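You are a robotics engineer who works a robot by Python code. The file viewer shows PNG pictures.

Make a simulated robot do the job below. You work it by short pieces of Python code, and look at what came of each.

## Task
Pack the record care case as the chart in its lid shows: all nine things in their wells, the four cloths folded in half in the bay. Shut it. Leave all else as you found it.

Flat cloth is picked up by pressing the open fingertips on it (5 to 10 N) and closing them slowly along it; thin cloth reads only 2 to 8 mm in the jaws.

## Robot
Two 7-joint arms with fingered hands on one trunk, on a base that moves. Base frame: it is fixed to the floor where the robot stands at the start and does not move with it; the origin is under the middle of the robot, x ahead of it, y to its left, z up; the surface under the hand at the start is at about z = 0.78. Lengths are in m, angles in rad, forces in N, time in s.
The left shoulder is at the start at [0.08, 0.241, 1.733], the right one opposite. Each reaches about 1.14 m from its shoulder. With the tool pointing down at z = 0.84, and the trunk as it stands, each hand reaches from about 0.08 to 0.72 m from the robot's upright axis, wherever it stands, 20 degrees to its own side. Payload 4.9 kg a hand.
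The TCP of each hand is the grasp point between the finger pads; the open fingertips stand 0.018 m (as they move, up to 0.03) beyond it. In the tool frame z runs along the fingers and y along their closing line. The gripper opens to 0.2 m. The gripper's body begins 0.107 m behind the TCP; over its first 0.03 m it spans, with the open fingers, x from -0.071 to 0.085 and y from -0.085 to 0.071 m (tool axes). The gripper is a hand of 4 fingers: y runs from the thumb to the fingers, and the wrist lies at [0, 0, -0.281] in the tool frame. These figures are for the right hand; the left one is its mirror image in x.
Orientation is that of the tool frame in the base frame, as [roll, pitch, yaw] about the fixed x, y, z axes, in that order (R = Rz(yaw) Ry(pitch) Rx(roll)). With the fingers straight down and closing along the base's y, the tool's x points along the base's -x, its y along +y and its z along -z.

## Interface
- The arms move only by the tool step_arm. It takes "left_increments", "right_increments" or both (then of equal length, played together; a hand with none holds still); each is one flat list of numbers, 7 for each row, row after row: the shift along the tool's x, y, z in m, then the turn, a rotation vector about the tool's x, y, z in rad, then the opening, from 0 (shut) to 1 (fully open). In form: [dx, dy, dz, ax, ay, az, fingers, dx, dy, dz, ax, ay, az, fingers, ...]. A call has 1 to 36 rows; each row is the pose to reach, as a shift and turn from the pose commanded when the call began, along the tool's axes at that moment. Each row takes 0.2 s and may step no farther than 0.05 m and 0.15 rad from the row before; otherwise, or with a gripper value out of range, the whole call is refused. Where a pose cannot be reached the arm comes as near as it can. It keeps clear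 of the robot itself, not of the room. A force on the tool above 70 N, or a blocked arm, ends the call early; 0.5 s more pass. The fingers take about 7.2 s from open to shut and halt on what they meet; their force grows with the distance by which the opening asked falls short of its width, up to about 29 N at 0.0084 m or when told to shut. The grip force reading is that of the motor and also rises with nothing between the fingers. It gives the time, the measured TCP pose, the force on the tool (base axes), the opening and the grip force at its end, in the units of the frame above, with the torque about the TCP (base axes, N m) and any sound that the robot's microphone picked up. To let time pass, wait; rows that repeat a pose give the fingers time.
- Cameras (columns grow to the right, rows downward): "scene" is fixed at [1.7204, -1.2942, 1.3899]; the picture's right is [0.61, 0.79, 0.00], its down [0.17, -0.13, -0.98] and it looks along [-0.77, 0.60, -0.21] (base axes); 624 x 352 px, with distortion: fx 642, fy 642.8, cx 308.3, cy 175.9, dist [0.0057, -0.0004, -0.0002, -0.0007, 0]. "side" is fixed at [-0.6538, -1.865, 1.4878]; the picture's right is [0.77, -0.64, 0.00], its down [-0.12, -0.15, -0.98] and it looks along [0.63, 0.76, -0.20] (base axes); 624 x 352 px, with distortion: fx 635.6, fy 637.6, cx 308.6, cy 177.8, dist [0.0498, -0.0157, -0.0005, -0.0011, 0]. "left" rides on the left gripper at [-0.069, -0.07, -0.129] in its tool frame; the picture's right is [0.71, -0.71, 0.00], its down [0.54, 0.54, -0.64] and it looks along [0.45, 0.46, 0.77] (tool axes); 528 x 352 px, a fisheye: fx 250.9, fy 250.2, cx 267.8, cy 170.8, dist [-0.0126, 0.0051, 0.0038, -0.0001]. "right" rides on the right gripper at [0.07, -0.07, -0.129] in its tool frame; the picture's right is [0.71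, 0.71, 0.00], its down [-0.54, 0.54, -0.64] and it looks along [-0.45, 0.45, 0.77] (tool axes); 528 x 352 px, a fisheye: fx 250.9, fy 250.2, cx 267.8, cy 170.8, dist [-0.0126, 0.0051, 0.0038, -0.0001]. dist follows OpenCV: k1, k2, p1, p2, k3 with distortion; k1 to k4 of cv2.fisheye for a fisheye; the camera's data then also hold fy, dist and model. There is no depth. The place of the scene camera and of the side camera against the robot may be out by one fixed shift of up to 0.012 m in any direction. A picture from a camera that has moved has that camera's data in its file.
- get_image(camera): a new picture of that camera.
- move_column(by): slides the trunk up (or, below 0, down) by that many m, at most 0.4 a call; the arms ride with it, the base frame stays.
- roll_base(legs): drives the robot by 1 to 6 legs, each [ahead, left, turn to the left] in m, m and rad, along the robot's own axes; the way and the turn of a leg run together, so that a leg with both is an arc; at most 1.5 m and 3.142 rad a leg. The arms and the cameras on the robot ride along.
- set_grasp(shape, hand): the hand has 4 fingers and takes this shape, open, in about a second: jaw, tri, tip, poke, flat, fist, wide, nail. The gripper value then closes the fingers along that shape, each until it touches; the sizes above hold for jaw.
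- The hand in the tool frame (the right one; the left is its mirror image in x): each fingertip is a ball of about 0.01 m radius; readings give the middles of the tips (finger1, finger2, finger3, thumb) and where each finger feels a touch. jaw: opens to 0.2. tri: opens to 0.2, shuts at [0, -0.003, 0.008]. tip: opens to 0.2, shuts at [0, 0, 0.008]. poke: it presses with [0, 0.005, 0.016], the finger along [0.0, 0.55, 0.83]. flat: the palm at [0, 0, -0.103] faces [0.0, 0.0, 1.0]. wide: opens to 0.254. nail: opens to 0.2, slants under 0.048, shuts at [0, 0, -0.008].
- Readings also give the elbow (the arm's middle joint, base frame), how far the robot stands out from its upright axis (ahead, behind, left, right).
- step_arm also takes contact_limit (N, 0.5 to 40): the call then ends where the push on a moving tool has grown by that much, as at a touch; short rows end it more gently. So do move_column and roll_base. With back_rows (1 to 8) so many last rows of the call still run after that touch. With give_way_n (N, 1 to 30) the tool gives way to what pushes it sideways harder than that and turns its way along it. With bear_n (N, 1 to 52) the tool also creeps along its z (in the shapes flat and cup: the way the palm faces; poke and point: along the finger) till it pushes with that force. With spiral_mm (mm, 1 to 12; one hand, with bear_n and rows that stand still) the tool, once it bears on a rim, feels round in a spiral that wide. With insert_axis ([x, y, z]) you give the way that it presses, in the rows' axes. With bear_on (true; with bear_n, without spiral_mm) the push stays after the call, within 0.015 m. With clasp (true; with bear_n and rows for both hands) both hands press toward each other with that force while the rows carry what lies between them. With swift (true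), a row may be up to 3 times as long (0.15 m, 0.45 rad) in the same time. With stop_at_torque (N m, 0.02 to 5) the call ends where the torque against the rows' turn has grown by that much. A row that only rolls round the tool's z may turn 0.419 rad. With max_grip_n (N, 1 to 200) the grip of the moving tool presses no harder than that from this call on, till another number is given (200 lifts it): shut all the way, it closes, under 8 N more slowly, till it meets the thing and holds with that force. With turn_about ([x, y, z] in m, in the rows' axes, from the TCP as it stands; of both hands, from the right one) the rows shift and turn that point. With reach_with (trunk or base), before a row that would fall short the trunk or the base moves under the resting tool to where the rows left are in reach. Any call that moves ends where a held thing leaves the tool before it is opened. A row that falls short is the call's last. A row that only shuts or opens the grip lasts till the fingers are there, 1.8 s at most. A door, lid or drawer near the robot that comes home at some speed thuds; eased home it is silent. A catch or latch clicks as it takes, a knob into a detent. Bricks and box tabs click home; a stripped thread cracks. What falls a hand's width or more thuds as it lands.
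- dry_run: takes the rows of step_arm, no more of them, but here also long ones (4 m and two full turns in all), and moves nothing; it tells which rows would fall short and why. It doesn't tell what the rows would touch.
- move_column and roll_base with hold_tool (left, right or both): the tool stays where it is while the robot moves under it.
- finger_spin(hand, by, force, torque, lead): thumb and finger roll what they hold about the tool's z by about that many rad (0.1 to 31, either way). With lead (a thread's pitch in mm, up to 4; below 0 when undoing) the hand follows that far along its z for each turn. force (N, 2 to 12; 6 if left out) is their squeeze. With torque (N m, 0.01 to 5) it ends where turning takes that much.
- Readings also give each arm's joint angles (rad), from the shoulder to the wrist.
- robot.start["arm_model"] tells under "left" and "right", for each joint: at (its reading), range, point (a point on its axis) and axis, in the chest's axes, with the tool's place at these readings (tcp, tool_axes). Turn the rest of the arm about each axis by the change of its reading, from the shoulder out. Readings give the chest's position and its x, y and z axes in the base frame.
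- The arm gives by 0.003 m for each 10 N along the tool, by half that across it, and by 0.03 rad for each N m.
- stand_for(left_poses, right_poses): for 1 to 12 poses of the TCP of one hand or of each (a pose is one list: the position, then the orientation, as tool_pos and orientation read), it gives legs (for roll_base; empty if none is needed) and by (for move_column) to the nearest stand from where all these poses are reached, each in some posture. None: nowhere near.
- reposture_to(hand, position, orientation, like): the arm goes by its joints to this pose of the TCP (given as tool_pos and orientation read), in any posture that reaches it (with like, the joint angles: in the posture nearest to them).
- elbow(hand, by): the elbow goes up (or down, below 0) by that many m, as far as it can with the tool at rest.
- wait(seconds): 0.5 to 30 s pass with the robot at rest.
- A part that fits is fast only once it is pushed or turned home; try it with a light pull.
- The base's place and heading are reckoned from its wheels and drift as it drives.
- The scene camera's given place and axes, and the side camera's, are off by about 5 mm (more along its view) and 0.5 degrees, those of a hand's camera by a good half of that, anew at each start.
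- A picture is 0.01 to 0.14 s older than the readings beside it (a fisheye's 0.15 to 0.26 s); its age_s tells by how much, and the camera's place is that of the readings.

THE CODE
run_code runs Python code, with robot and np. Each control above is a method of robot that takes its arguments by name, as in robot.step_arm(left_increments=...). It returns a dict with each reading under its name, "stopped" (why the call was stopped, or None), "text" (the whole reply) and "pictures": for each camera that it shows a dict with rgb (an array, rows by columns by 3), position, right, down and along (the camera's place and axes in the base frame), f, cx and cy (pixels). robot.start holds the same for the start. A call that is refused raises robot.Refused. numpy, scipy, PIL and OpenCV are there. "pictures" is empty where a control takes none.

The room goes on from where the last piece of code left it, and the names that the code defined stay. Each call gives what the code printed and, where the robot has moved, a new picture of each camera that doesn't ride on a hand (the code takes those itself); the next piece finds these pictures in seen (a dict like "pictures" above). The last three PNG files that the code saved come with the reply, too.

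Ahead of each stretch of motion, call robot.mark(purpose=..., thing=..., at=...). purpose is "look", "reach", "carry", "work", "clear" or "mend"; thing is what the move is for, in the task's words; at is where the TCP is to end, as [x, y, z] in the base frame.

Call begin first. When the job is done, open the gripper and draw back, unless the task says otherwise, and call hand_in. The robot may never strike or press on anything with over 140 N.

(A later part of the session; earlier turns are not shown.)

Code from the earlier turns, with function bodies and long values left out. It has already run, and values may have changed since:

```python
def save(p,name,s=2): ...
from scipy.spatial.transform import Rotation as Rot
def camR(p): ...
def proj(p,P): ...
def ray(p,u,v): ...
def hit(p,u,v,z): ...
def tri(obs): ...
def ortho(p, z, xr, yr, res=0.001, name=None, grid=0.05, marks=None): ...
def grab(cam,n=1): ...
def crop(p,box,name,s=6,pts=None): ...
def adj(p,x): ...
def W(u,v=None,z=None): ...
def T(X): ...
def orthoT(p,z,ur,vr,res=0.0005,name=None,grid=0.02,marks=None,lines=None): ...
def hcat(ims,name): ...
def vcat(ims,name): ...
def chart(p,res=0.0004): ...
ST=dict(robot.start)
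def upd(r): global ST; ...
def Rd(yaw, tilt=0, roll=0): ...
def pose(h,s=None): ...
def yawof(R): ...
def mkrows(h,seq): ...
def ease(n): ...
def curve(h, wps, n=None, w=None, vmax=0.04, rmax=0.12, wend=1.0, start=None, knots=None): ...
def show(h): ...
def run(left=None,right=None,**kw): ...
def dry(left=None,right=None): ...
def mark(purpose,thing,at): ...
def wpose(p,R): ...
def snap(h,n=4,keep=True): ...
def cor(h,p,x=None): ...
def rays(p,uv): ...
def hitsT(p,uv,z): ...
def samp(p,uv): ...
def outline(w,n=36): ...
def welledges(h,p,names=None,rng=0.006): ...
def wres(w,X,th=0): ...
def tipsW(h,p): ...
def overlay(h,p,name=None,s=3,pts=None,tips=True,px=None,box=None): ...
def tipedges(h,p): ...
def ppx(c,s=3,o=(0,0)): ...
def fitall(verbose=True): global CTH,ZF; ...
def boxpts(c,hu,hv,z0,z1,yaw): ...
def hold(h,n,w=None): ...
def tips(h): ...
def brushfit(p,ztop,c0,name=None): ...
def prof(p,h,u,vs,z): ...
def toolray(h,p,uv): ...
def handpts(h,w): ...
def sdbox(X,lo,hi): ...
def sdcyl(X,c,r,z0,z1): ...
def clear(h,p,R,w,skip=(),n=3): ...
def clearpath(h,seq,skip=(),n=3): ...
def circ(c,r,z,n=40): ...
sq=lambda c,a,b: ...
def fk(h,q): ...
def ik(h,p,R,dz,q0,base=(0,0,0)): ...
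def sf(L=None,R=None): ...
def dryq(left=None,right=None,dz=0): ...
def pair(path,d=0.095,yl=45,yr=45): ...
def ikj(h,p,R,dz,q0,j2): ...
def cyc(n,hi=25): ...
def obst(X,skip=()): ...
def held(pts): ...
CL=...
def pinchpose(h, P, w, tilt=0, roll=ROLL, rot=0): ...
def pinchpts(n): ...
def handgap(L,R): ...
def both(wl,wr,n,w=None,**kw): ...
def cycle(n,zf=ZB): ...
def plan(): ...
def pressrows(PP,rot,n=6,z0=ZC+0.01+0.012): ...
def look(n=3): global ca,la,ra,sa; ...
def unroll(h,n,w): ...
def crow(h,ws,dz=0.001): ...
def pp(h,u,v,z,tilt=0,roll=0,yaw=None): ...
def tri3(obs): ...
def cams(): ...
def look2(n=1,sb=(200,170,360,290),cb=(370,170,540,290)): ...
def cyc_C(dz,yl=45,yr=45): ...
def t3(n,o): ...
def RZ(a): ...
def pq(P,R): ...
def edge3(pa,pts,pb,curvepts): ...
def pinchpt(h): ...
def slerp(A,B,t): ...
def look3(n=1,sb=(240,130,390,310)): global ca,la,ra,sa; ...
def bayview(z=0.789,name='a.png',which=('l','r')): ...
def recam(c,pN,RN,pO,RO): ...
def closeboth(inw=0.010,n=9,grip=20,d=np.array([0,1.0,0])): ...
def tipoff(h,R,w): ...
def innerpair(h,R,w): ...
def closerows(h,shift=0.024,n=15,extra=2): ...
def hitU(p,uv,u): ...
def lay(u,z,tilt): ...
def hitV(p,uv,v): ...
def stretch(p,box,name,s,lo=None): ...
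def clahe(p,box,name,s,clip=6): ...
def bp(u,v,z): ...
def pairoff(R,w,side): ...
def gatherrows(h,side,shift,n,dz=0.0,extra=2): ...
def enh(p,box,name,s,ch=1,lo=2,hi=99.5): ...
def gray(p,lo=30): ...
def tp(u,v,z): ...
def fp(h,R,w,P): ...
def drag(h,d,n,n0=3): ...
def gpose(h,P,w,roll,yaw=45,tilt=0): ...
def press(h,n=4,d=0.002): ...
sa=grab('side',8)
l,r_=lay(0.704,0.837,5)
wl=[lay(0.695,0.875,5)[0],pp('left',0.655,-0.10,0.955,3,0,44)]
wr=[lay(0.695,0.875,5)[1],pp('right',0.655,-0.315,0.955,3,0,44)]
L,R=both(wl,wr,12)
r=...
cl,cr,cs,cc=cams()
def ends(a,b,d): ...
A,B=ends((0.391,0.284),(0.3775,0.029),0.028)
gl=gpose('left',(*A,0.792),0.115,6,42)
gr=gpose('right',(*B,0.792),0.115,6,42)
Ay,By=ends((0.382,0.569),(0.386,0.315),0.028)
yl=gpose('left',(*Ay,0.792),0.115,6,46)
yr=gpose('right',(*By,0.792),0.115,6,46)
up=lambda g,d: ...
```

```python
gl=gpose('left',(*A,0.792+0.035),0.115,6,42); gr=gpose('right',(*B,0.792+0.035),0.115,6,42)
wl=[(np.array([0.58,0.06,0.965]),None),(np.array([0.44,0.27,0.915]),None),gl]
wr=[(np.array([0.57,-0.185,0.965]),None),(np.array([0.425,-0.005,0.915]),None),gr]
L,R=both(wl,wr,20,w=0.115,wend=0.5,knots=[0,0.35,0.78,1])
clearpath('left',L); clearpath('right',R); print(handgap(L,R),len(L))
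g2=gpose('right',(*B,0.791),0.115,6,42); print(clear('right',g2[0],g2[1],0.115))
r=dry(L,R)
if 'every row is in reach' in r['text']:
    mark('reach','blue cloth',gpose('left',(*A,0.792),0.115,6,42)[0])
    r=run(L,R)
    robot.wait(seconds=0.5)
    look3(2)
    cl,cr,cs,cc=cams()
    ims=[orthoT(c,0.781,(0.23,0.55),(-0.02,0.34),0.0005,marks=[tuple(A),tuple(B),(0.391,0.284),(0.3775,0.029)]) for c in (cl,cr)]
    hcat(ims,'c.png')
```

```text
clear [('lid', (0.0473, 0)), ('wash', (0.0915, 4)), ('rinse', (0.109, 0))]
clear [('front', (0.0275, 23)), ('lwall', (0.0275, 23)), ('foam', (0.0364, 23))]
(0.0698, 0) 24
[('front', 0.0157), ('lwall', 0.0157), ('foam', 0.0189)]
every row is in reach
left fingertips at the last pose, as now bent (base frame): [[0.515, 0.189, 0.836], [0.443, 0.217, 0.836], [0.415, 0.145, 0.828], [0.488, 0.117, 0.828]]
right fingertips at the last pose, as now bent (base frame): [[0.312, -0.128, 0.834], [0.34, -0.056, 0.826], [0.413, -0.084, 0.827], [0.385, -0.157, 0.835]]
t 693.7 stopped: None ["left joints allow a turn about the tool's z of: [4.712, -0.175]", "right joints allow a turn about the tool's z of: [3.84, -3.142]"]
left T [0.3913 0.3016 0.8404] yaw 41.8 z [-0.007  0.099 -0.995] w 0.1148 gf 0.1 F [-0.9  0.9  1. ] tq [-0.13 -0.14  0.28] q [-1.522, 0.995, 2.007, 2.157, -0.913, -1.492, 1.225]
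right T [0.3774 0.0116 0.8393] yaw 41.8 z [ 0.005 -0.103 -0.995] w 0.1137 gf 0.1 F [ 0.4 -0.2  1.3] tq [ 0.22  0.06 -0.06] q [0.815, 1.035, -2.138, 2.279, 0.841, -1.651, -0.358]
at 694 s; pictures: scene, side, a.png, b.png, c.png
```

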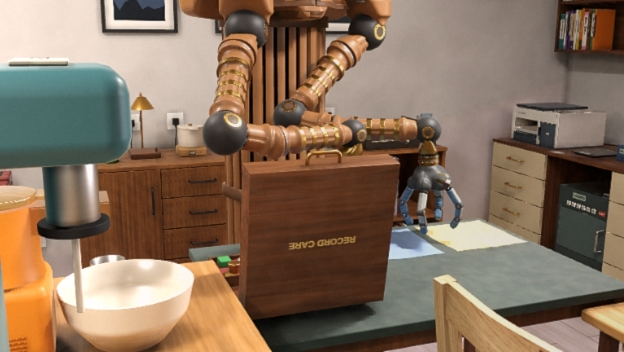

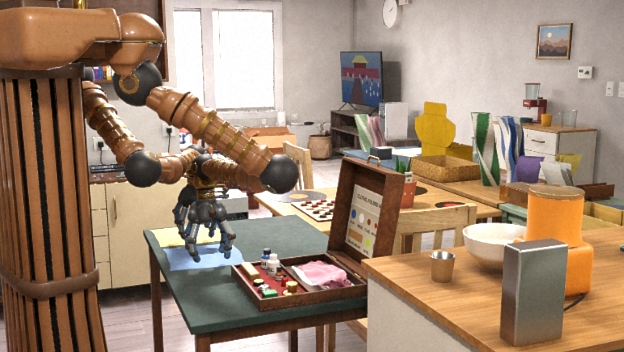

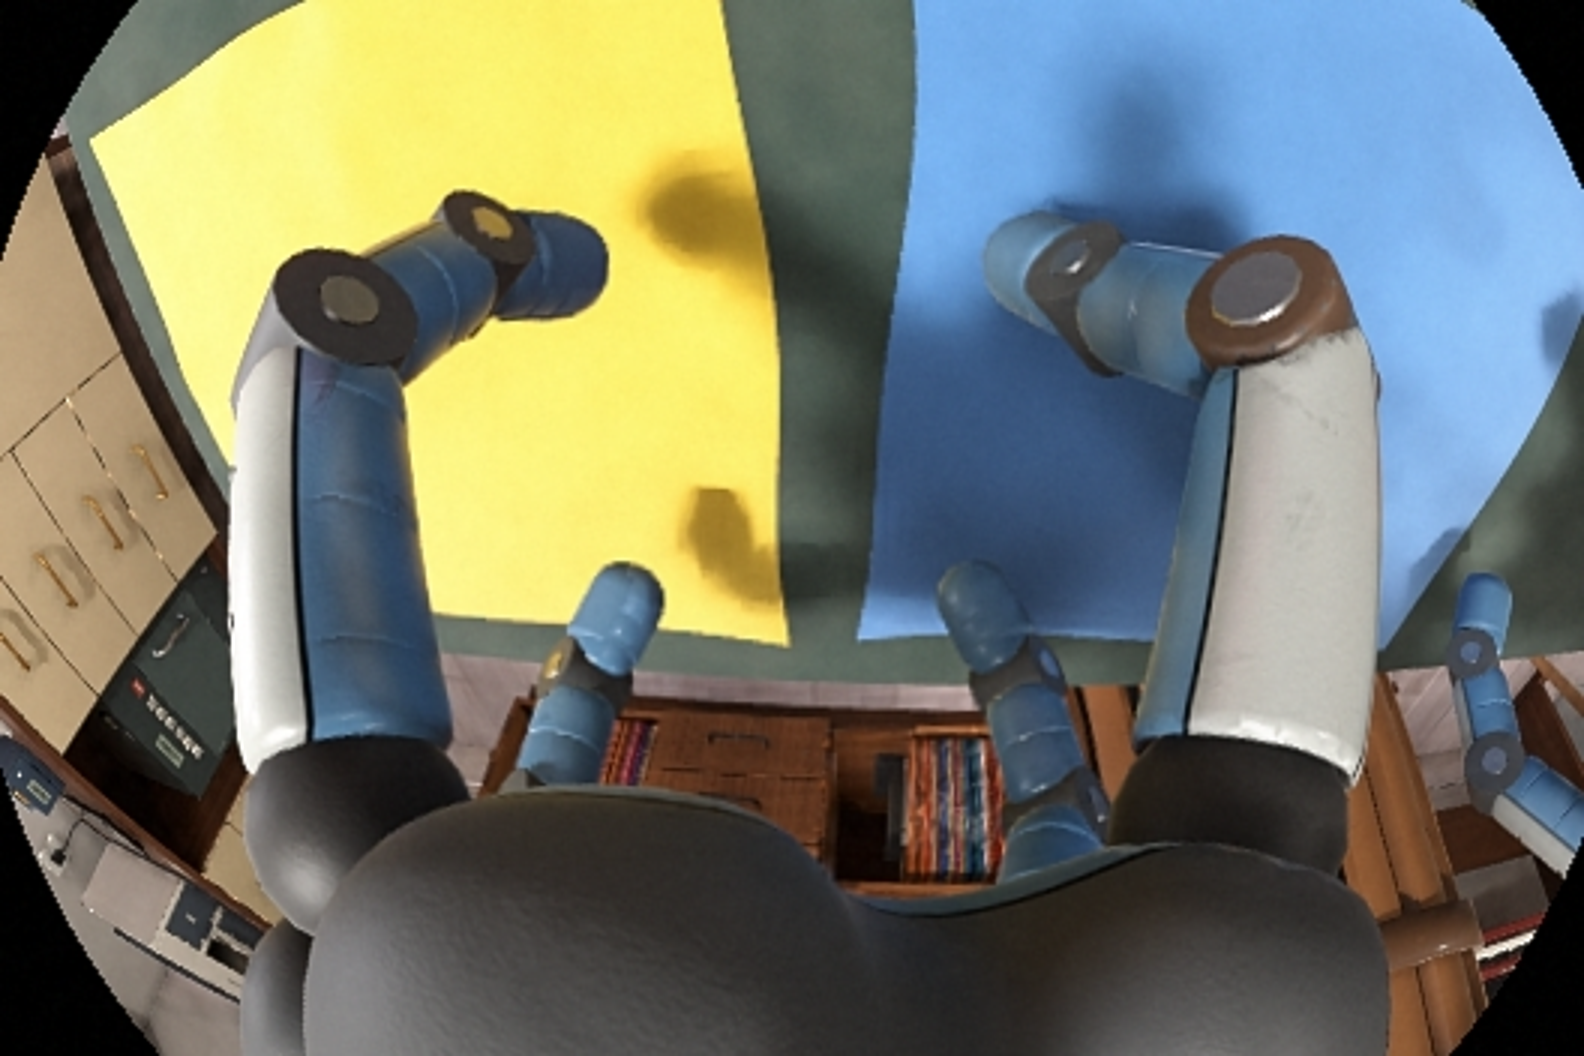

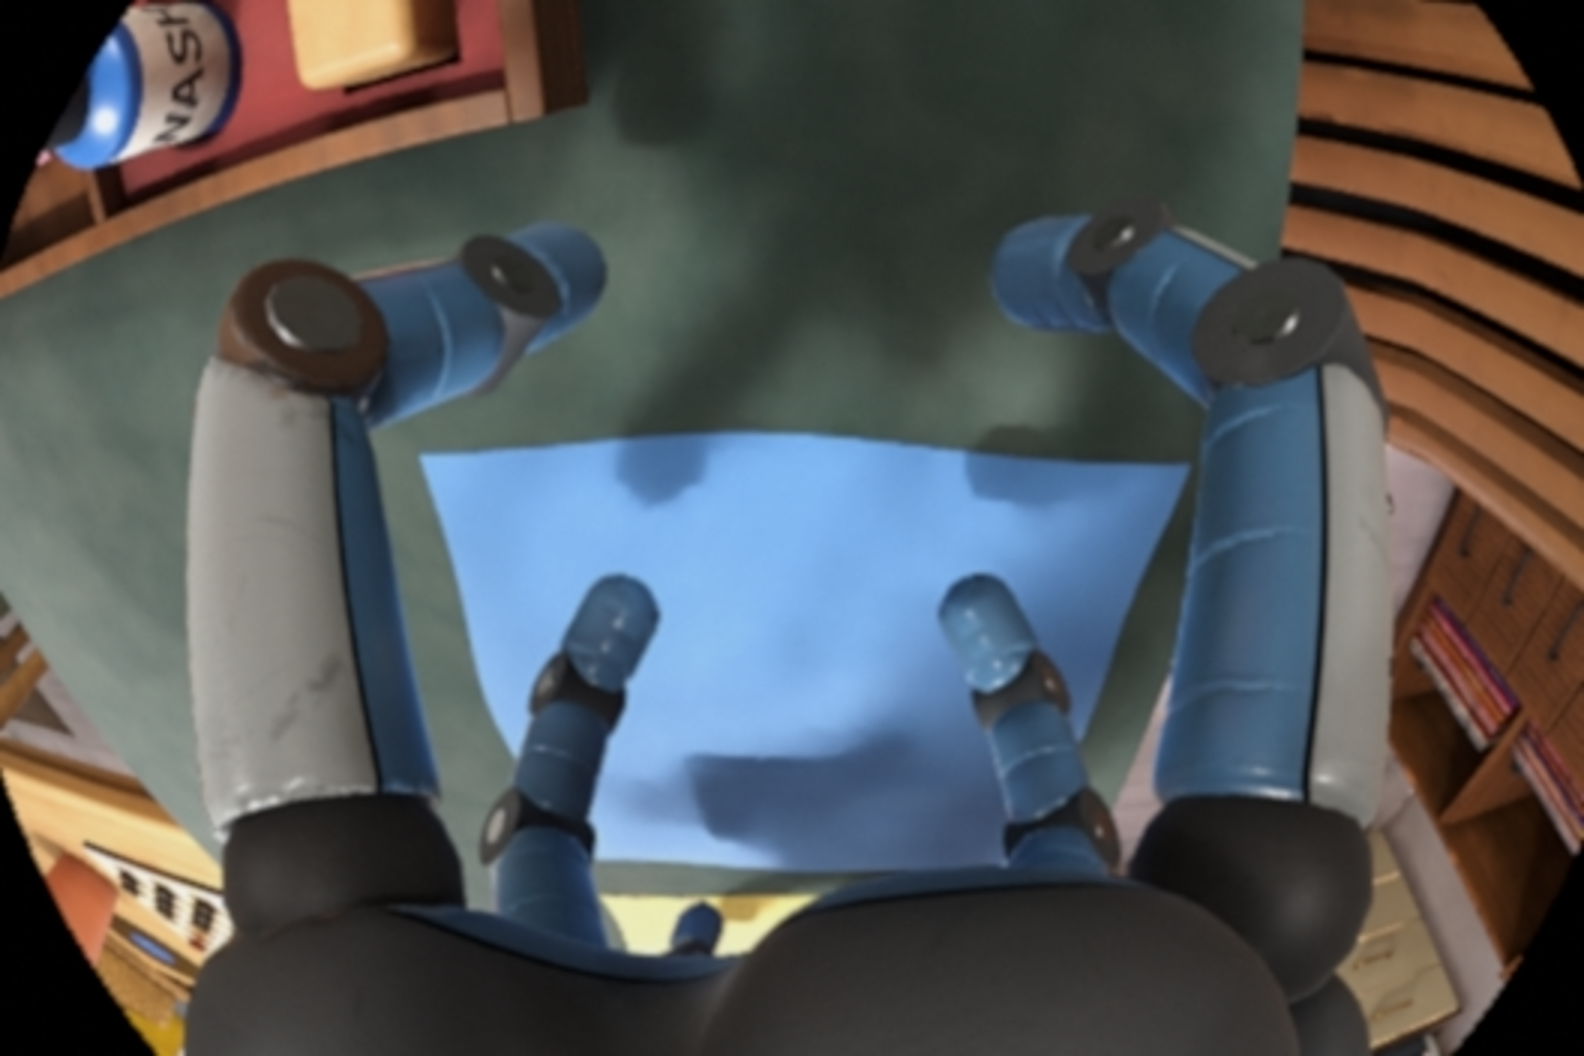

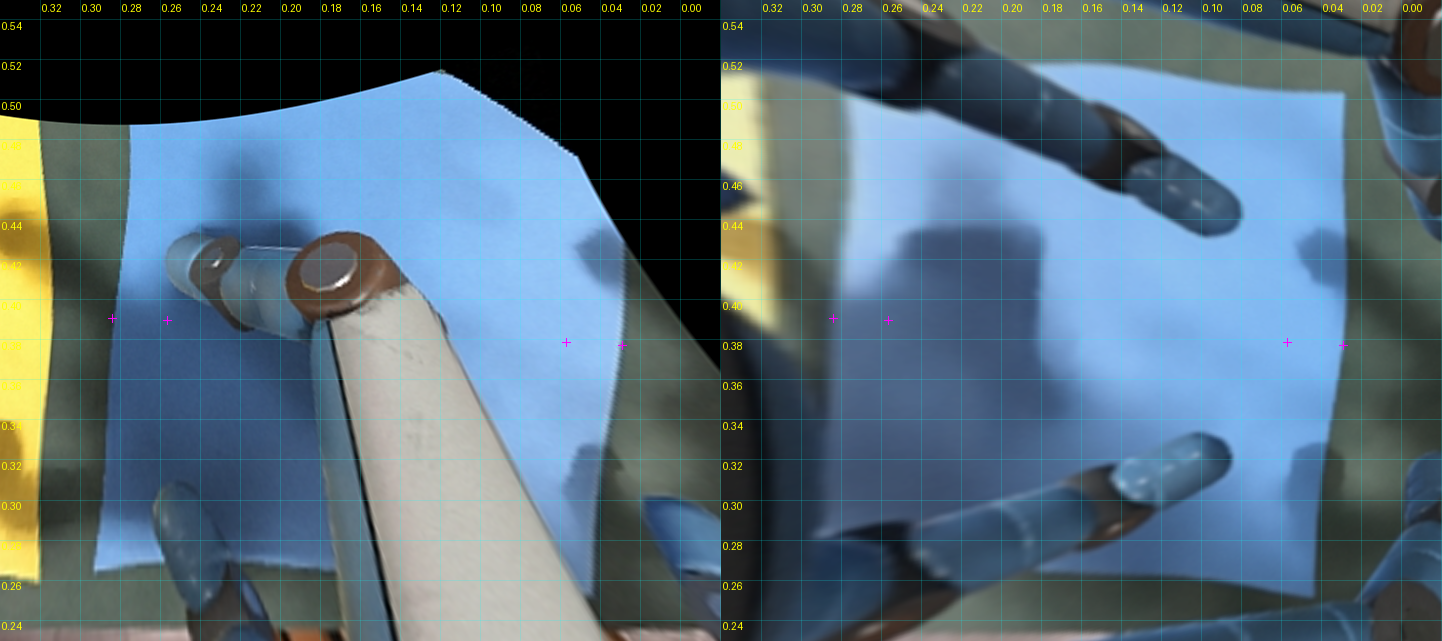

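```python
A=np.array([0.3893,0.2545]); B=np.array([0.3785,0.0585])
gl=gpose('left',(*A,0.7945),0.115,6,42); gr=gpose('right',(*B,0.7945),0.115,6,42)
L,R=both([gl],[gr],5)
r=run(L,R)
r=run(press('left'),press('right'),bear_n=7)
for h in ('left','right'): print(h,tips(h).round(4).tolist(),ST[h+'_touch'])
```

```text
t 695.6 stopped: None ["left joints allow a turn about the tool's z of: [4.538, -0.698]", "right joints allow a turn about the tool's z of: [4.014, -3.142]"]
left T [0.3923 0.302  0.8078] yaw 41.9 z [ 0.002  0.105 -0.994] w 0.1148 gf 0.1 F [-0.6 -0.1  0.3] tq [-0.08 -0.12  0.23] q [-1.531, 0.974, 2.058, 2.103, -0.867, -1.429, 1.251]
right T [0.3758 0.0117 0.8071] yaw 41.9 z [-0.006 -0.101 -0.995] w 0.1137 gf 0.1 F [-0.9  0.4  0. ] tq [-0.09 -0.09 -0.08] q [0.822, 1.016, -2.187, 2.218, 0.805, -1.593, -0.382]
t 696.9 stopped: None ['left_touch: [-, -, [0.0672, -0.0048, 0.0191], [0.0064, -0.0702, 0.0187]]', 'right_touch: [-, -, [-0.0672, 0.0051, 0.0207], -]', "left joints allow a turn about the tool's z of: [4.538, -2.443]", "right joints allow a turn about the tool's z of: [4.014, -3.142]"]
left T [0.3921 0.3016 0.8043] yaw 42.0 z [ 0.001  0.097 -0.995] w 0.1137 gf 0.1 F [-0.8  0.9 10. ] tq [-0.34 -0.    0.1 ] q [-1.525, 0.972, 2.063, 2.094, -0.862, -1.429, 1.25]
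right T [0.376  0.0119 0.8039] yaw 41.9 z [-0.004 -0.093 -0.996] w 0.1137 gf 0.0 F [-0.8 -0.2  7.9] tq [ 0.1  -0.17 -0.07] q [0.827, 1.014, -2.194, 2.215, 0.796, -1.58, -0.386]
tips [[-0.0674, -0.0001, 0.0072], [-0.0001, 0.0676, 0.0087], [0.067, -0.0006, 0.0084], [0.0, -0.066, 0.0083]]
left [[0.4421, 0.3472, 0.8016], [0.3468, 0.3524, 0.8005], [0.3428, 0.2573, 0.7915], [0.4364, 0.2537, 0.7913]] [None, None, [0.0672, -0.0048, 0.0191], [0.0064, -0.0702, 0.0187]]
tips [[0.0673, -0.0002, 0.0078], [0.0005, 0.0669, 0.008], [-0.066, -0.0006, 0.009], [0.0, -0.0673, 0.0079]]
right [[0.3262, -0.0339, 0.8005], [0.3308, 0.0603, 0.7915], [0.4254, 0.0546, 0.7907], [0.4211, -0.0386, 0.8005]] [None, None, [-0.0672, 0.0051, 0.0207], None]
at 697 s; pictures: scene, side
```

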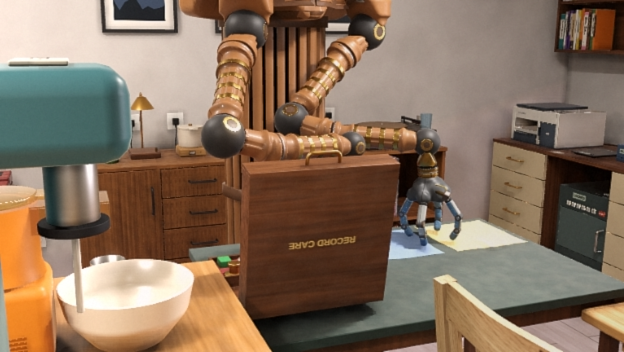

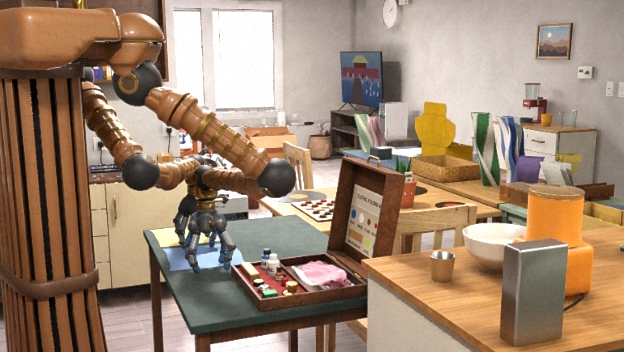

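```python
Lr=closerows('left',0.036,20); Rr=closerows('right',0.036,20)
dR=Rot.from_rotvec([0,-np.radians(0.45),0]).as_matrix()
print((dR@Rr[0][1])[:,2])
Rr=[(p,dR@Rm,g) for p,Rm,g in Rr]
mark('work','blue cloth: pinch up',Lr[-1][0])
r=run(Lr,Rr,bear_n=7,max_grip_n=12)
robot.wait(seconds=0.5)
look3(1,sb=(150,190,280,310))
```

```text
[ 0.00406351 -0.0928132  -0.99567525]
t 701.8 stopped: None ['left_touch: [[-0.0079, -0.004, 0.0166], -, -, -]', "left joints allow a turn about the tool's z of: [4.538, -2.269]", "right joints allow a turn about the tool's z of: [4.014, -3.142]", 'the left forearm leant on something, up to 60 N', 'hardest press of base, trunk or arm so far: 60 N']
left T [0.3896 0.2723 0.8031] yaw 42.4 z [ 0.001  0.117 -0.993] w 0.0 gf 12.6 F [3.  0.4 9.9] tq [ 0.24 -0.1   0.04] q [-1.595, 1.011, 2.086, 2.1, -0.892, -1.377, 1.316]
right T [0.3817 0.0459 0.8012] yaw 41.4 z [ 0.012 -0.103 -0.995] w 0.0028 gf 11.7 F [-0.6 -0.3  2.2] tq [ 0.09 -0.18 -0.06] q [0.735, 0.976, -2.128, 2.152, 0.803, -1.616, -0.367]
at 703 s; hardest press of base, trunk or arm so far: 61 N; pictures: scene, side, a.png, b.png, c.png
```

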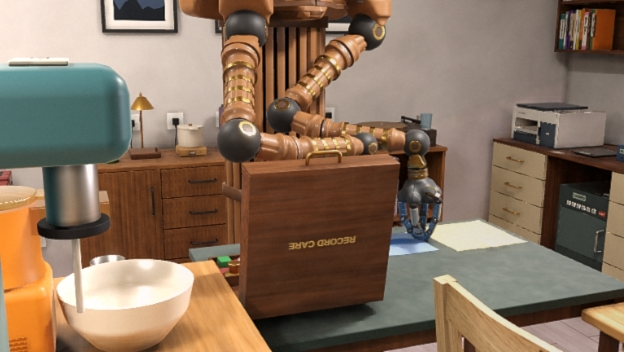

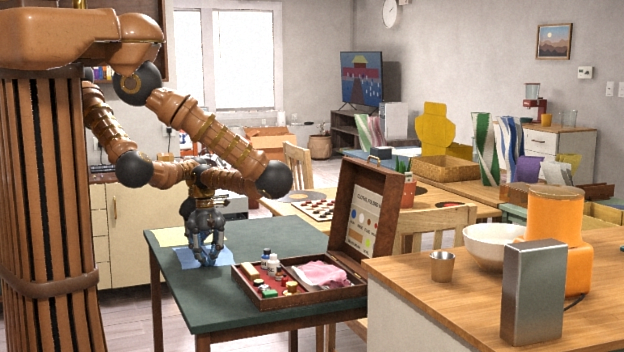

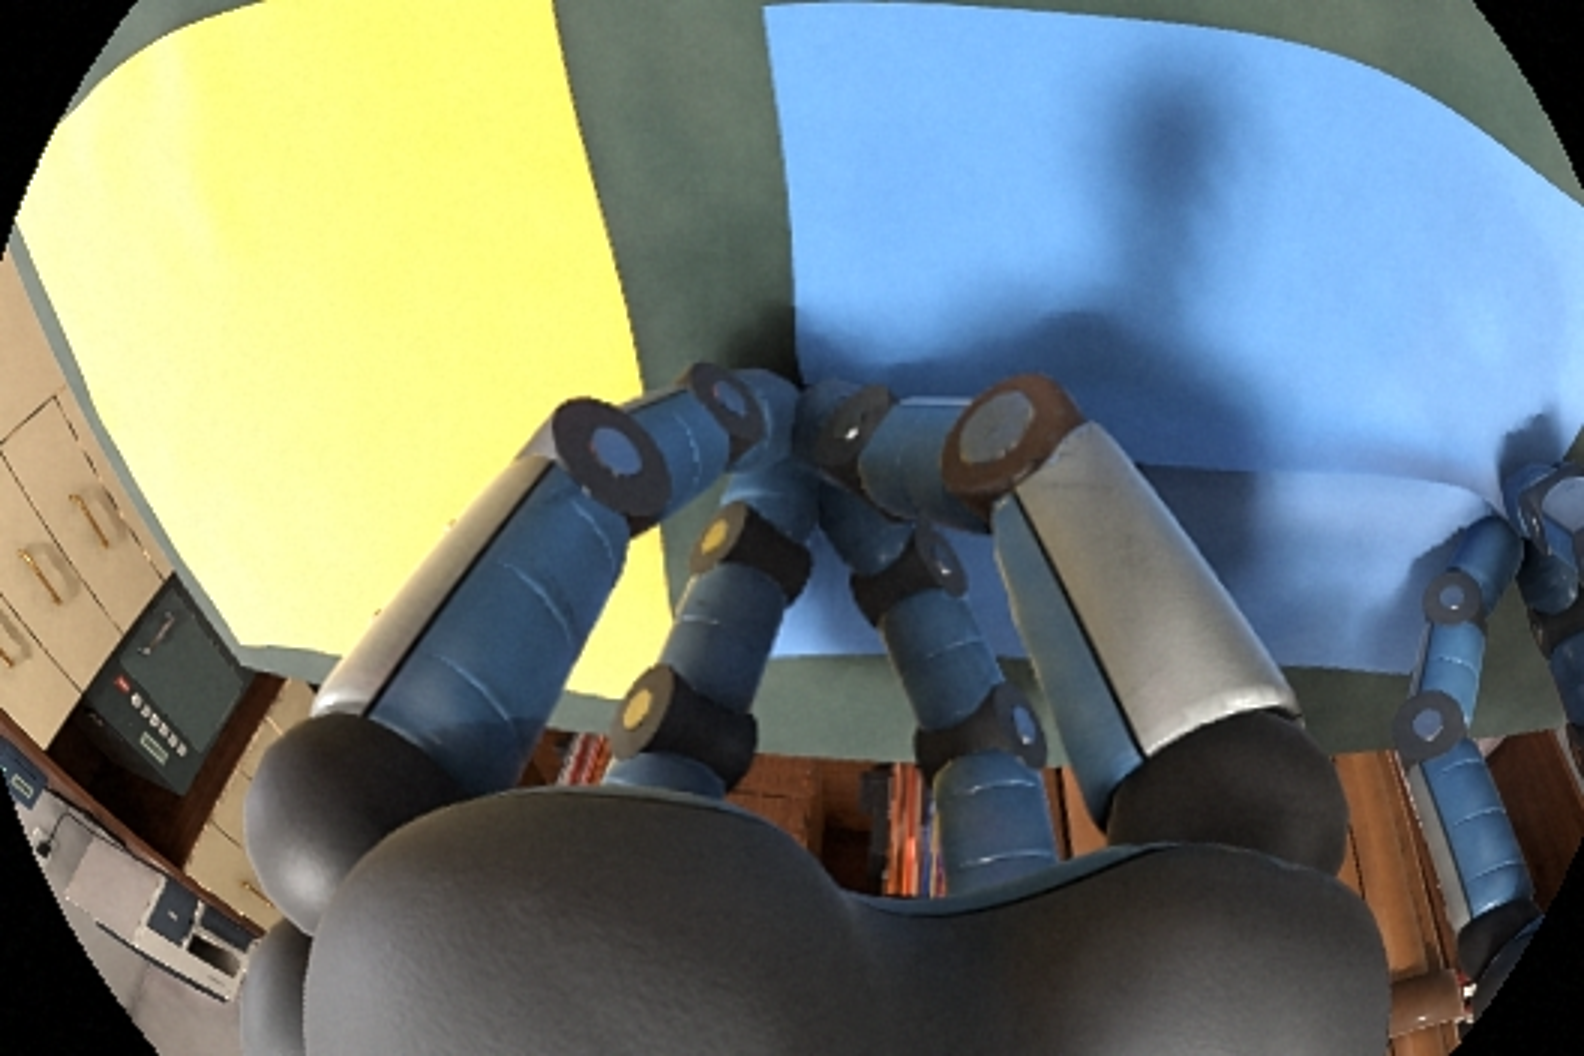

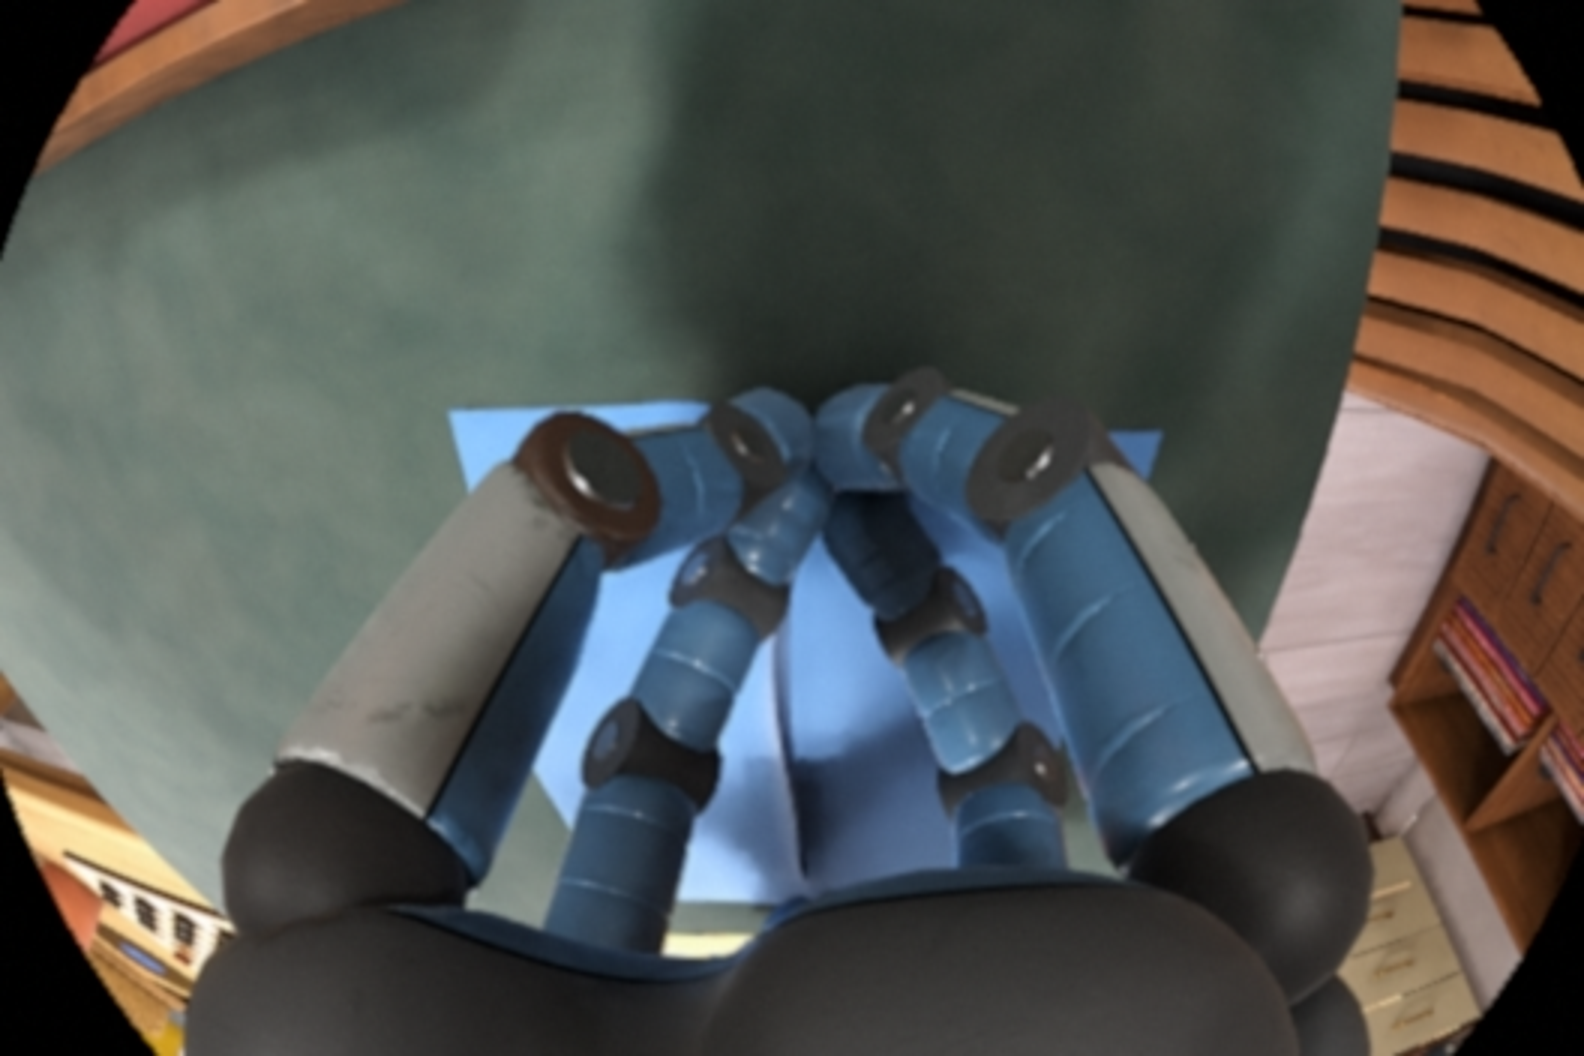

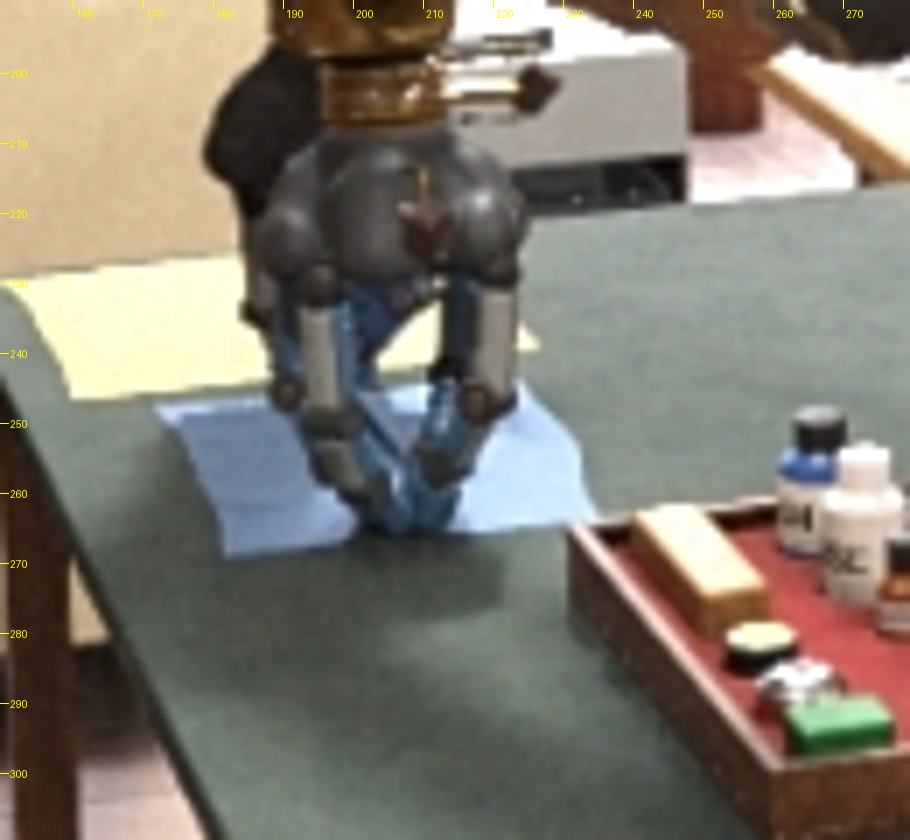

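```python
print(r['text'])
for h in ('left','right'):
    p,Rm=pose(h); wr_=p-Rm[:,2]*0.281; el=T(np.array(ST[h+'_elbow']))
    print(h,'wrist',wr_.round(3),'elbow',el.round(3))
def segd(a,b,c,d):
    s=np.linspace(0,1,60); X=a+(b-a)*s[:,None]; Y=c+(d-c)*s[:,None]
    D=np.linalg.norm(X[:,None]-Y[None],axis=2); i,j=np.unravel_index(D.argmin(),D.shape); return D.min().round(4),s[i].round(2),s[j].round(2),X[i].round(3),Y[j].round(3)
def arm(h):
    p,Rm=pose(h); return T(np.array(ST[h+'_elbow'])),p-Rm[:,2]*0.281
eL,wL=arm('left'); eR,wR=arm('right')
print('forearms',segd(eL,wL,eR,wR))
print('L forearm - column',segd(eL,wL,np.array([0,0,0.8]),np.array([0,0,1.5])))
crop(sa,(60,100,320,260),'a.png',5)
ca=grab('scene',2); crop(ca,(200,40,460,220),'b.png',5)
```

```text
t: 701.8
left_tool_pos: [0.4547, 0.1386, 0.8031]
left_orientation: [3.056, 0.08, -2.716]
left_contact_force: [3.0, -0.6, 9.9]
left_mean force: [-0.16, -1.3, 10.58]
left_torque: [0.2, -0.17, 0.04]
left_gripper_width: 0.0
left_grasp_force: 12.6
left_shape: jaw
left_fingertips: [[-0.0093, -0.0008, 0.0136], [0.0023, 0.0068, 0.0111], [0.0158, 0.0002, 0.0073], [0.0, -0.0123, 0.0082]]
left_touch: [[-0.0079, -0.004, 0.0166], -, -, -]
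left_joint angles: [-1.595, 1.011, 2.086, 2.1, -0.892, -1.377, 1.316]
left_elbow: [0.107, -0.128, 1.149]
right_tool_pos: [0.3772, -0.0743, 0.8012]
right_orientation: [-3.056, -0.059, -2.733]
right_contact_force: [-0.7, -0.1, 2.2]
right_mean force: [0.36, -0.16, 9.38]
right_torque: [0.03, -0.2, -0.06]
right_gripper_width: 0.0028
right_grasp_force: 11.7
right_shape: jaw
right_fingertips: [[0.014, 0.0032, 0.009], [0.0006, 0.0219, 0.004], [-0.0056, 0.0031, 0.0084], [-0.0001, -0.0099, 0.0091]]
right_joint angles: [0.735, 0.976, -2.128, 2.152, 0.803, -1.616, -0.367]
right_elbow: [0.369, -0.455, 1.135]
left joints allow a turn about the tool's z of: [4.538, -2.269]
right joints allow a turn about the tool's z of: [4.014, -3.142]
the left forearm leant on something, up to 60 N
trunk travel left (down, up): [-0.421, 0.419]
robot x, y, heading: [0.0013, -0.0012, 0.003]
stands out: [0.57, 0.3, 0.33, 0.53]
chest position: [0.0038, -0.0029, 1.4036]
chest axes: [[1.0, -0.0001, -0.0026], [0.0001, 1.0, 0.0021], [0.0026, -0.0021, 1.0]]
hardest press of base, trunk or arm so far: 60 N
left wrist [0.389 0.24  1.082] elbow [ 0.141 -0.089  1.149]
right wrist [0.378 0.075 1.081] elbow [ 0.492 -0.319  1.135]
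forearms (np.float64(0.0935), np.float64(0.68), np.float64(1.0), array([0.309, 0.134, 1.104]), array([0.378, 0.075, 1.081]))
L forearm - column (np.float64(0.1669), np.float64(0.0), np.float64(0.49), array([ 0.141, -0.089,  1.149]), array([0.   , 0.   , 1.144]))
at 703 s; hardest press of base, trunk or arm so far: 61 N; pictures: a.png, b.png
```

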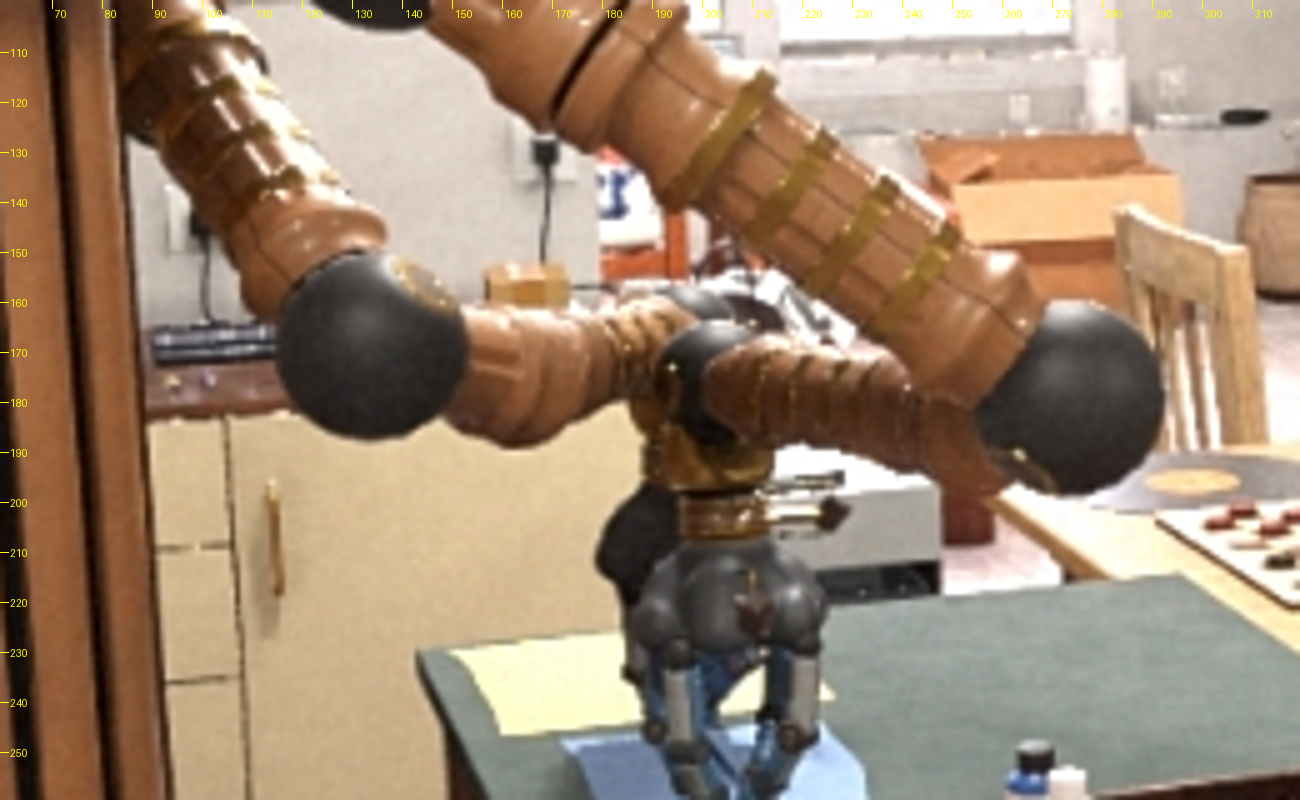

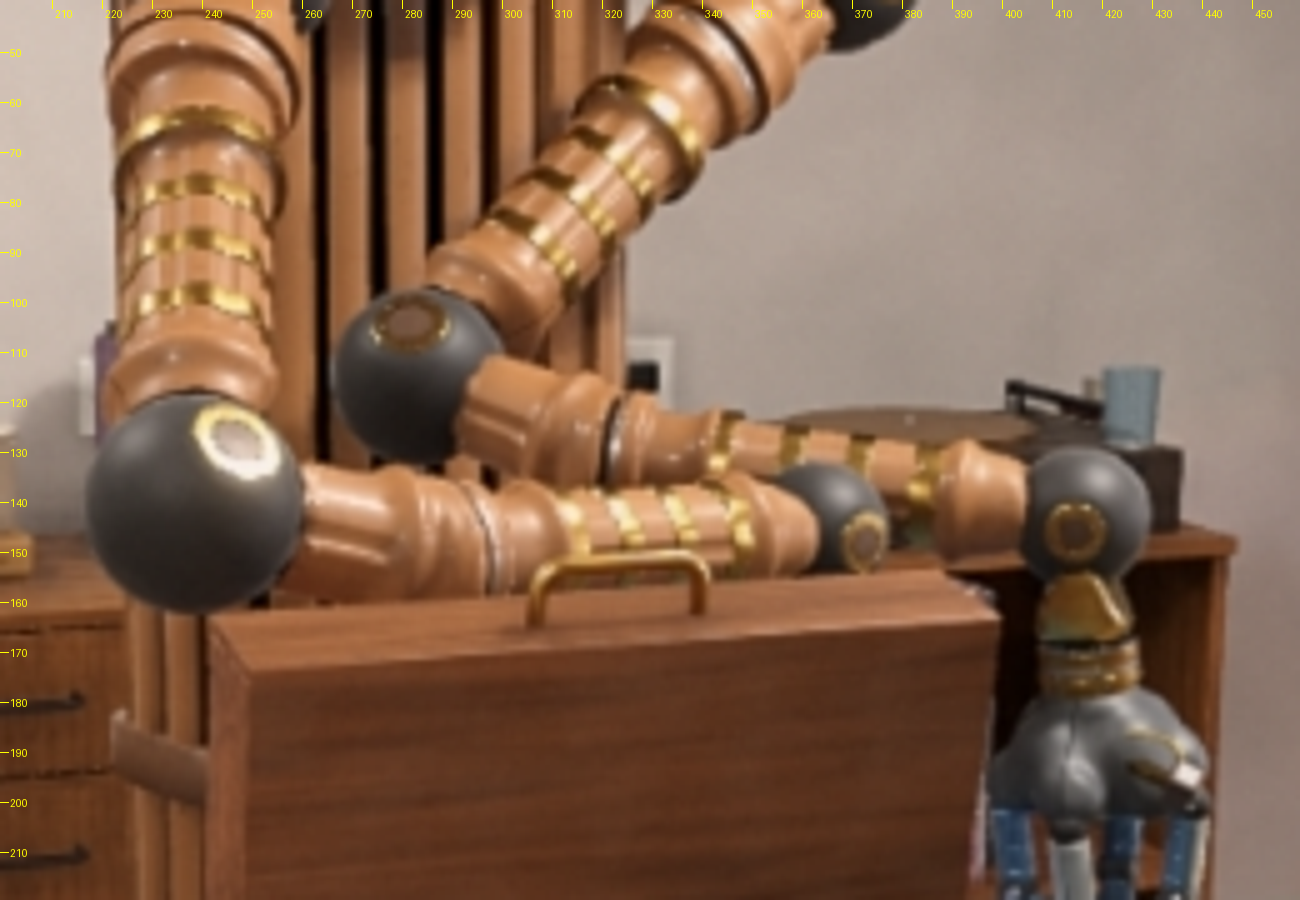

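```python
pl,pr=pinchpt('left'),pinchpt('right'); print(pl,pr,np.linalg.norm(pl-pr))
wl=[pp('left',0.390,0.272,0.803,1,1,42.5),pp('left',0.392,0.270,0.83,1,0,42.6)]
wr=[pp('right',0.382,0.047,0.802,-1,-1,41.6),pp('right',0.385,0.048,0.83,-1,0,41.9)]
L,R=both(wl,wr,6,knots=[0,0.5,1])
r=dry(L,R)
if 'every row is in reach' in r['text']:
    mark('mend','left forearm off the right wrist; lift blue cloth',wl[-1][0])
    r=run(L,R)
    eL,wL=arm('left'); eR,wR=arm('right'); print('forearms',segd(eL,wL,eR,wR),eL,eR)
    robot.wait(seconds=0.5)
    look3(1,sb=(150,190,280,310))
```

```text
[0.38962511 0.27326101 0.79515478] [0.38179836 0.04507391 0.79324316] 0.22832928913166392
every row is in reach
left fingertips at the last pose, as now bent (base frame): [[0.467, 0.134, 0.823], [0.453, 0.133, 0.823], [0.446, 0.122, 0.827], [0.46, 0.121, 0.827]]
right fingertips at the last pose, as now bent (base frame): [[0.363, -0.072, 0.827], [0.367, -0.052, 0.831], [0.382, -0.065, 0.826], [0.38, -0.079, 0.826]]
t 705.1 stopped: None ["left joints allow a turn about the tool's z of: [4.712, -0.349]", "right joints allow a turn about the tool's z of: [4.014, -3.142]", 'the left forearm leant on something, up to 60 N', 'hardest press of base, trunk or arm so far: 61 N']
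left T [0.3939 0.2639 0.8341] yaw 42.0 z [ 0.016 -0.007 -1.   ] w 0.0024 gf 0.1 F [ 0.9 -0.4  1.7] tq [ 0.11  0.27 -0.06] q [-1.518, 1.045, 2.044, 2.157, -0.86, -1.52, 1.204]
right T [0.3801 0.0497 0.8352] yaw 41.9 z [-0.026 -0.006 -1.   ] w 0.0024 gf 10.8 F [0.2 0.6 0.6] tq [-0.14  0.11 -0.14] q [0.81, 1.007, -2.103, 2.243, 0.838, -1.566, -0.396]
forearms (np.float64(0.1133), np.float64(0.56), np.float64(1.0), array([0.293, 0.111, 1.136]), array([0.387, 0.051, 1.116])) [ 0.17075196 -0.08541526  1.163     ] [ 0.49037548 -0.34747214  1.147     ]
at 706 s; hardest press of base, trunk or arm so far: 61 N; pictures: scene, side, a.png, b.png, c.png
```

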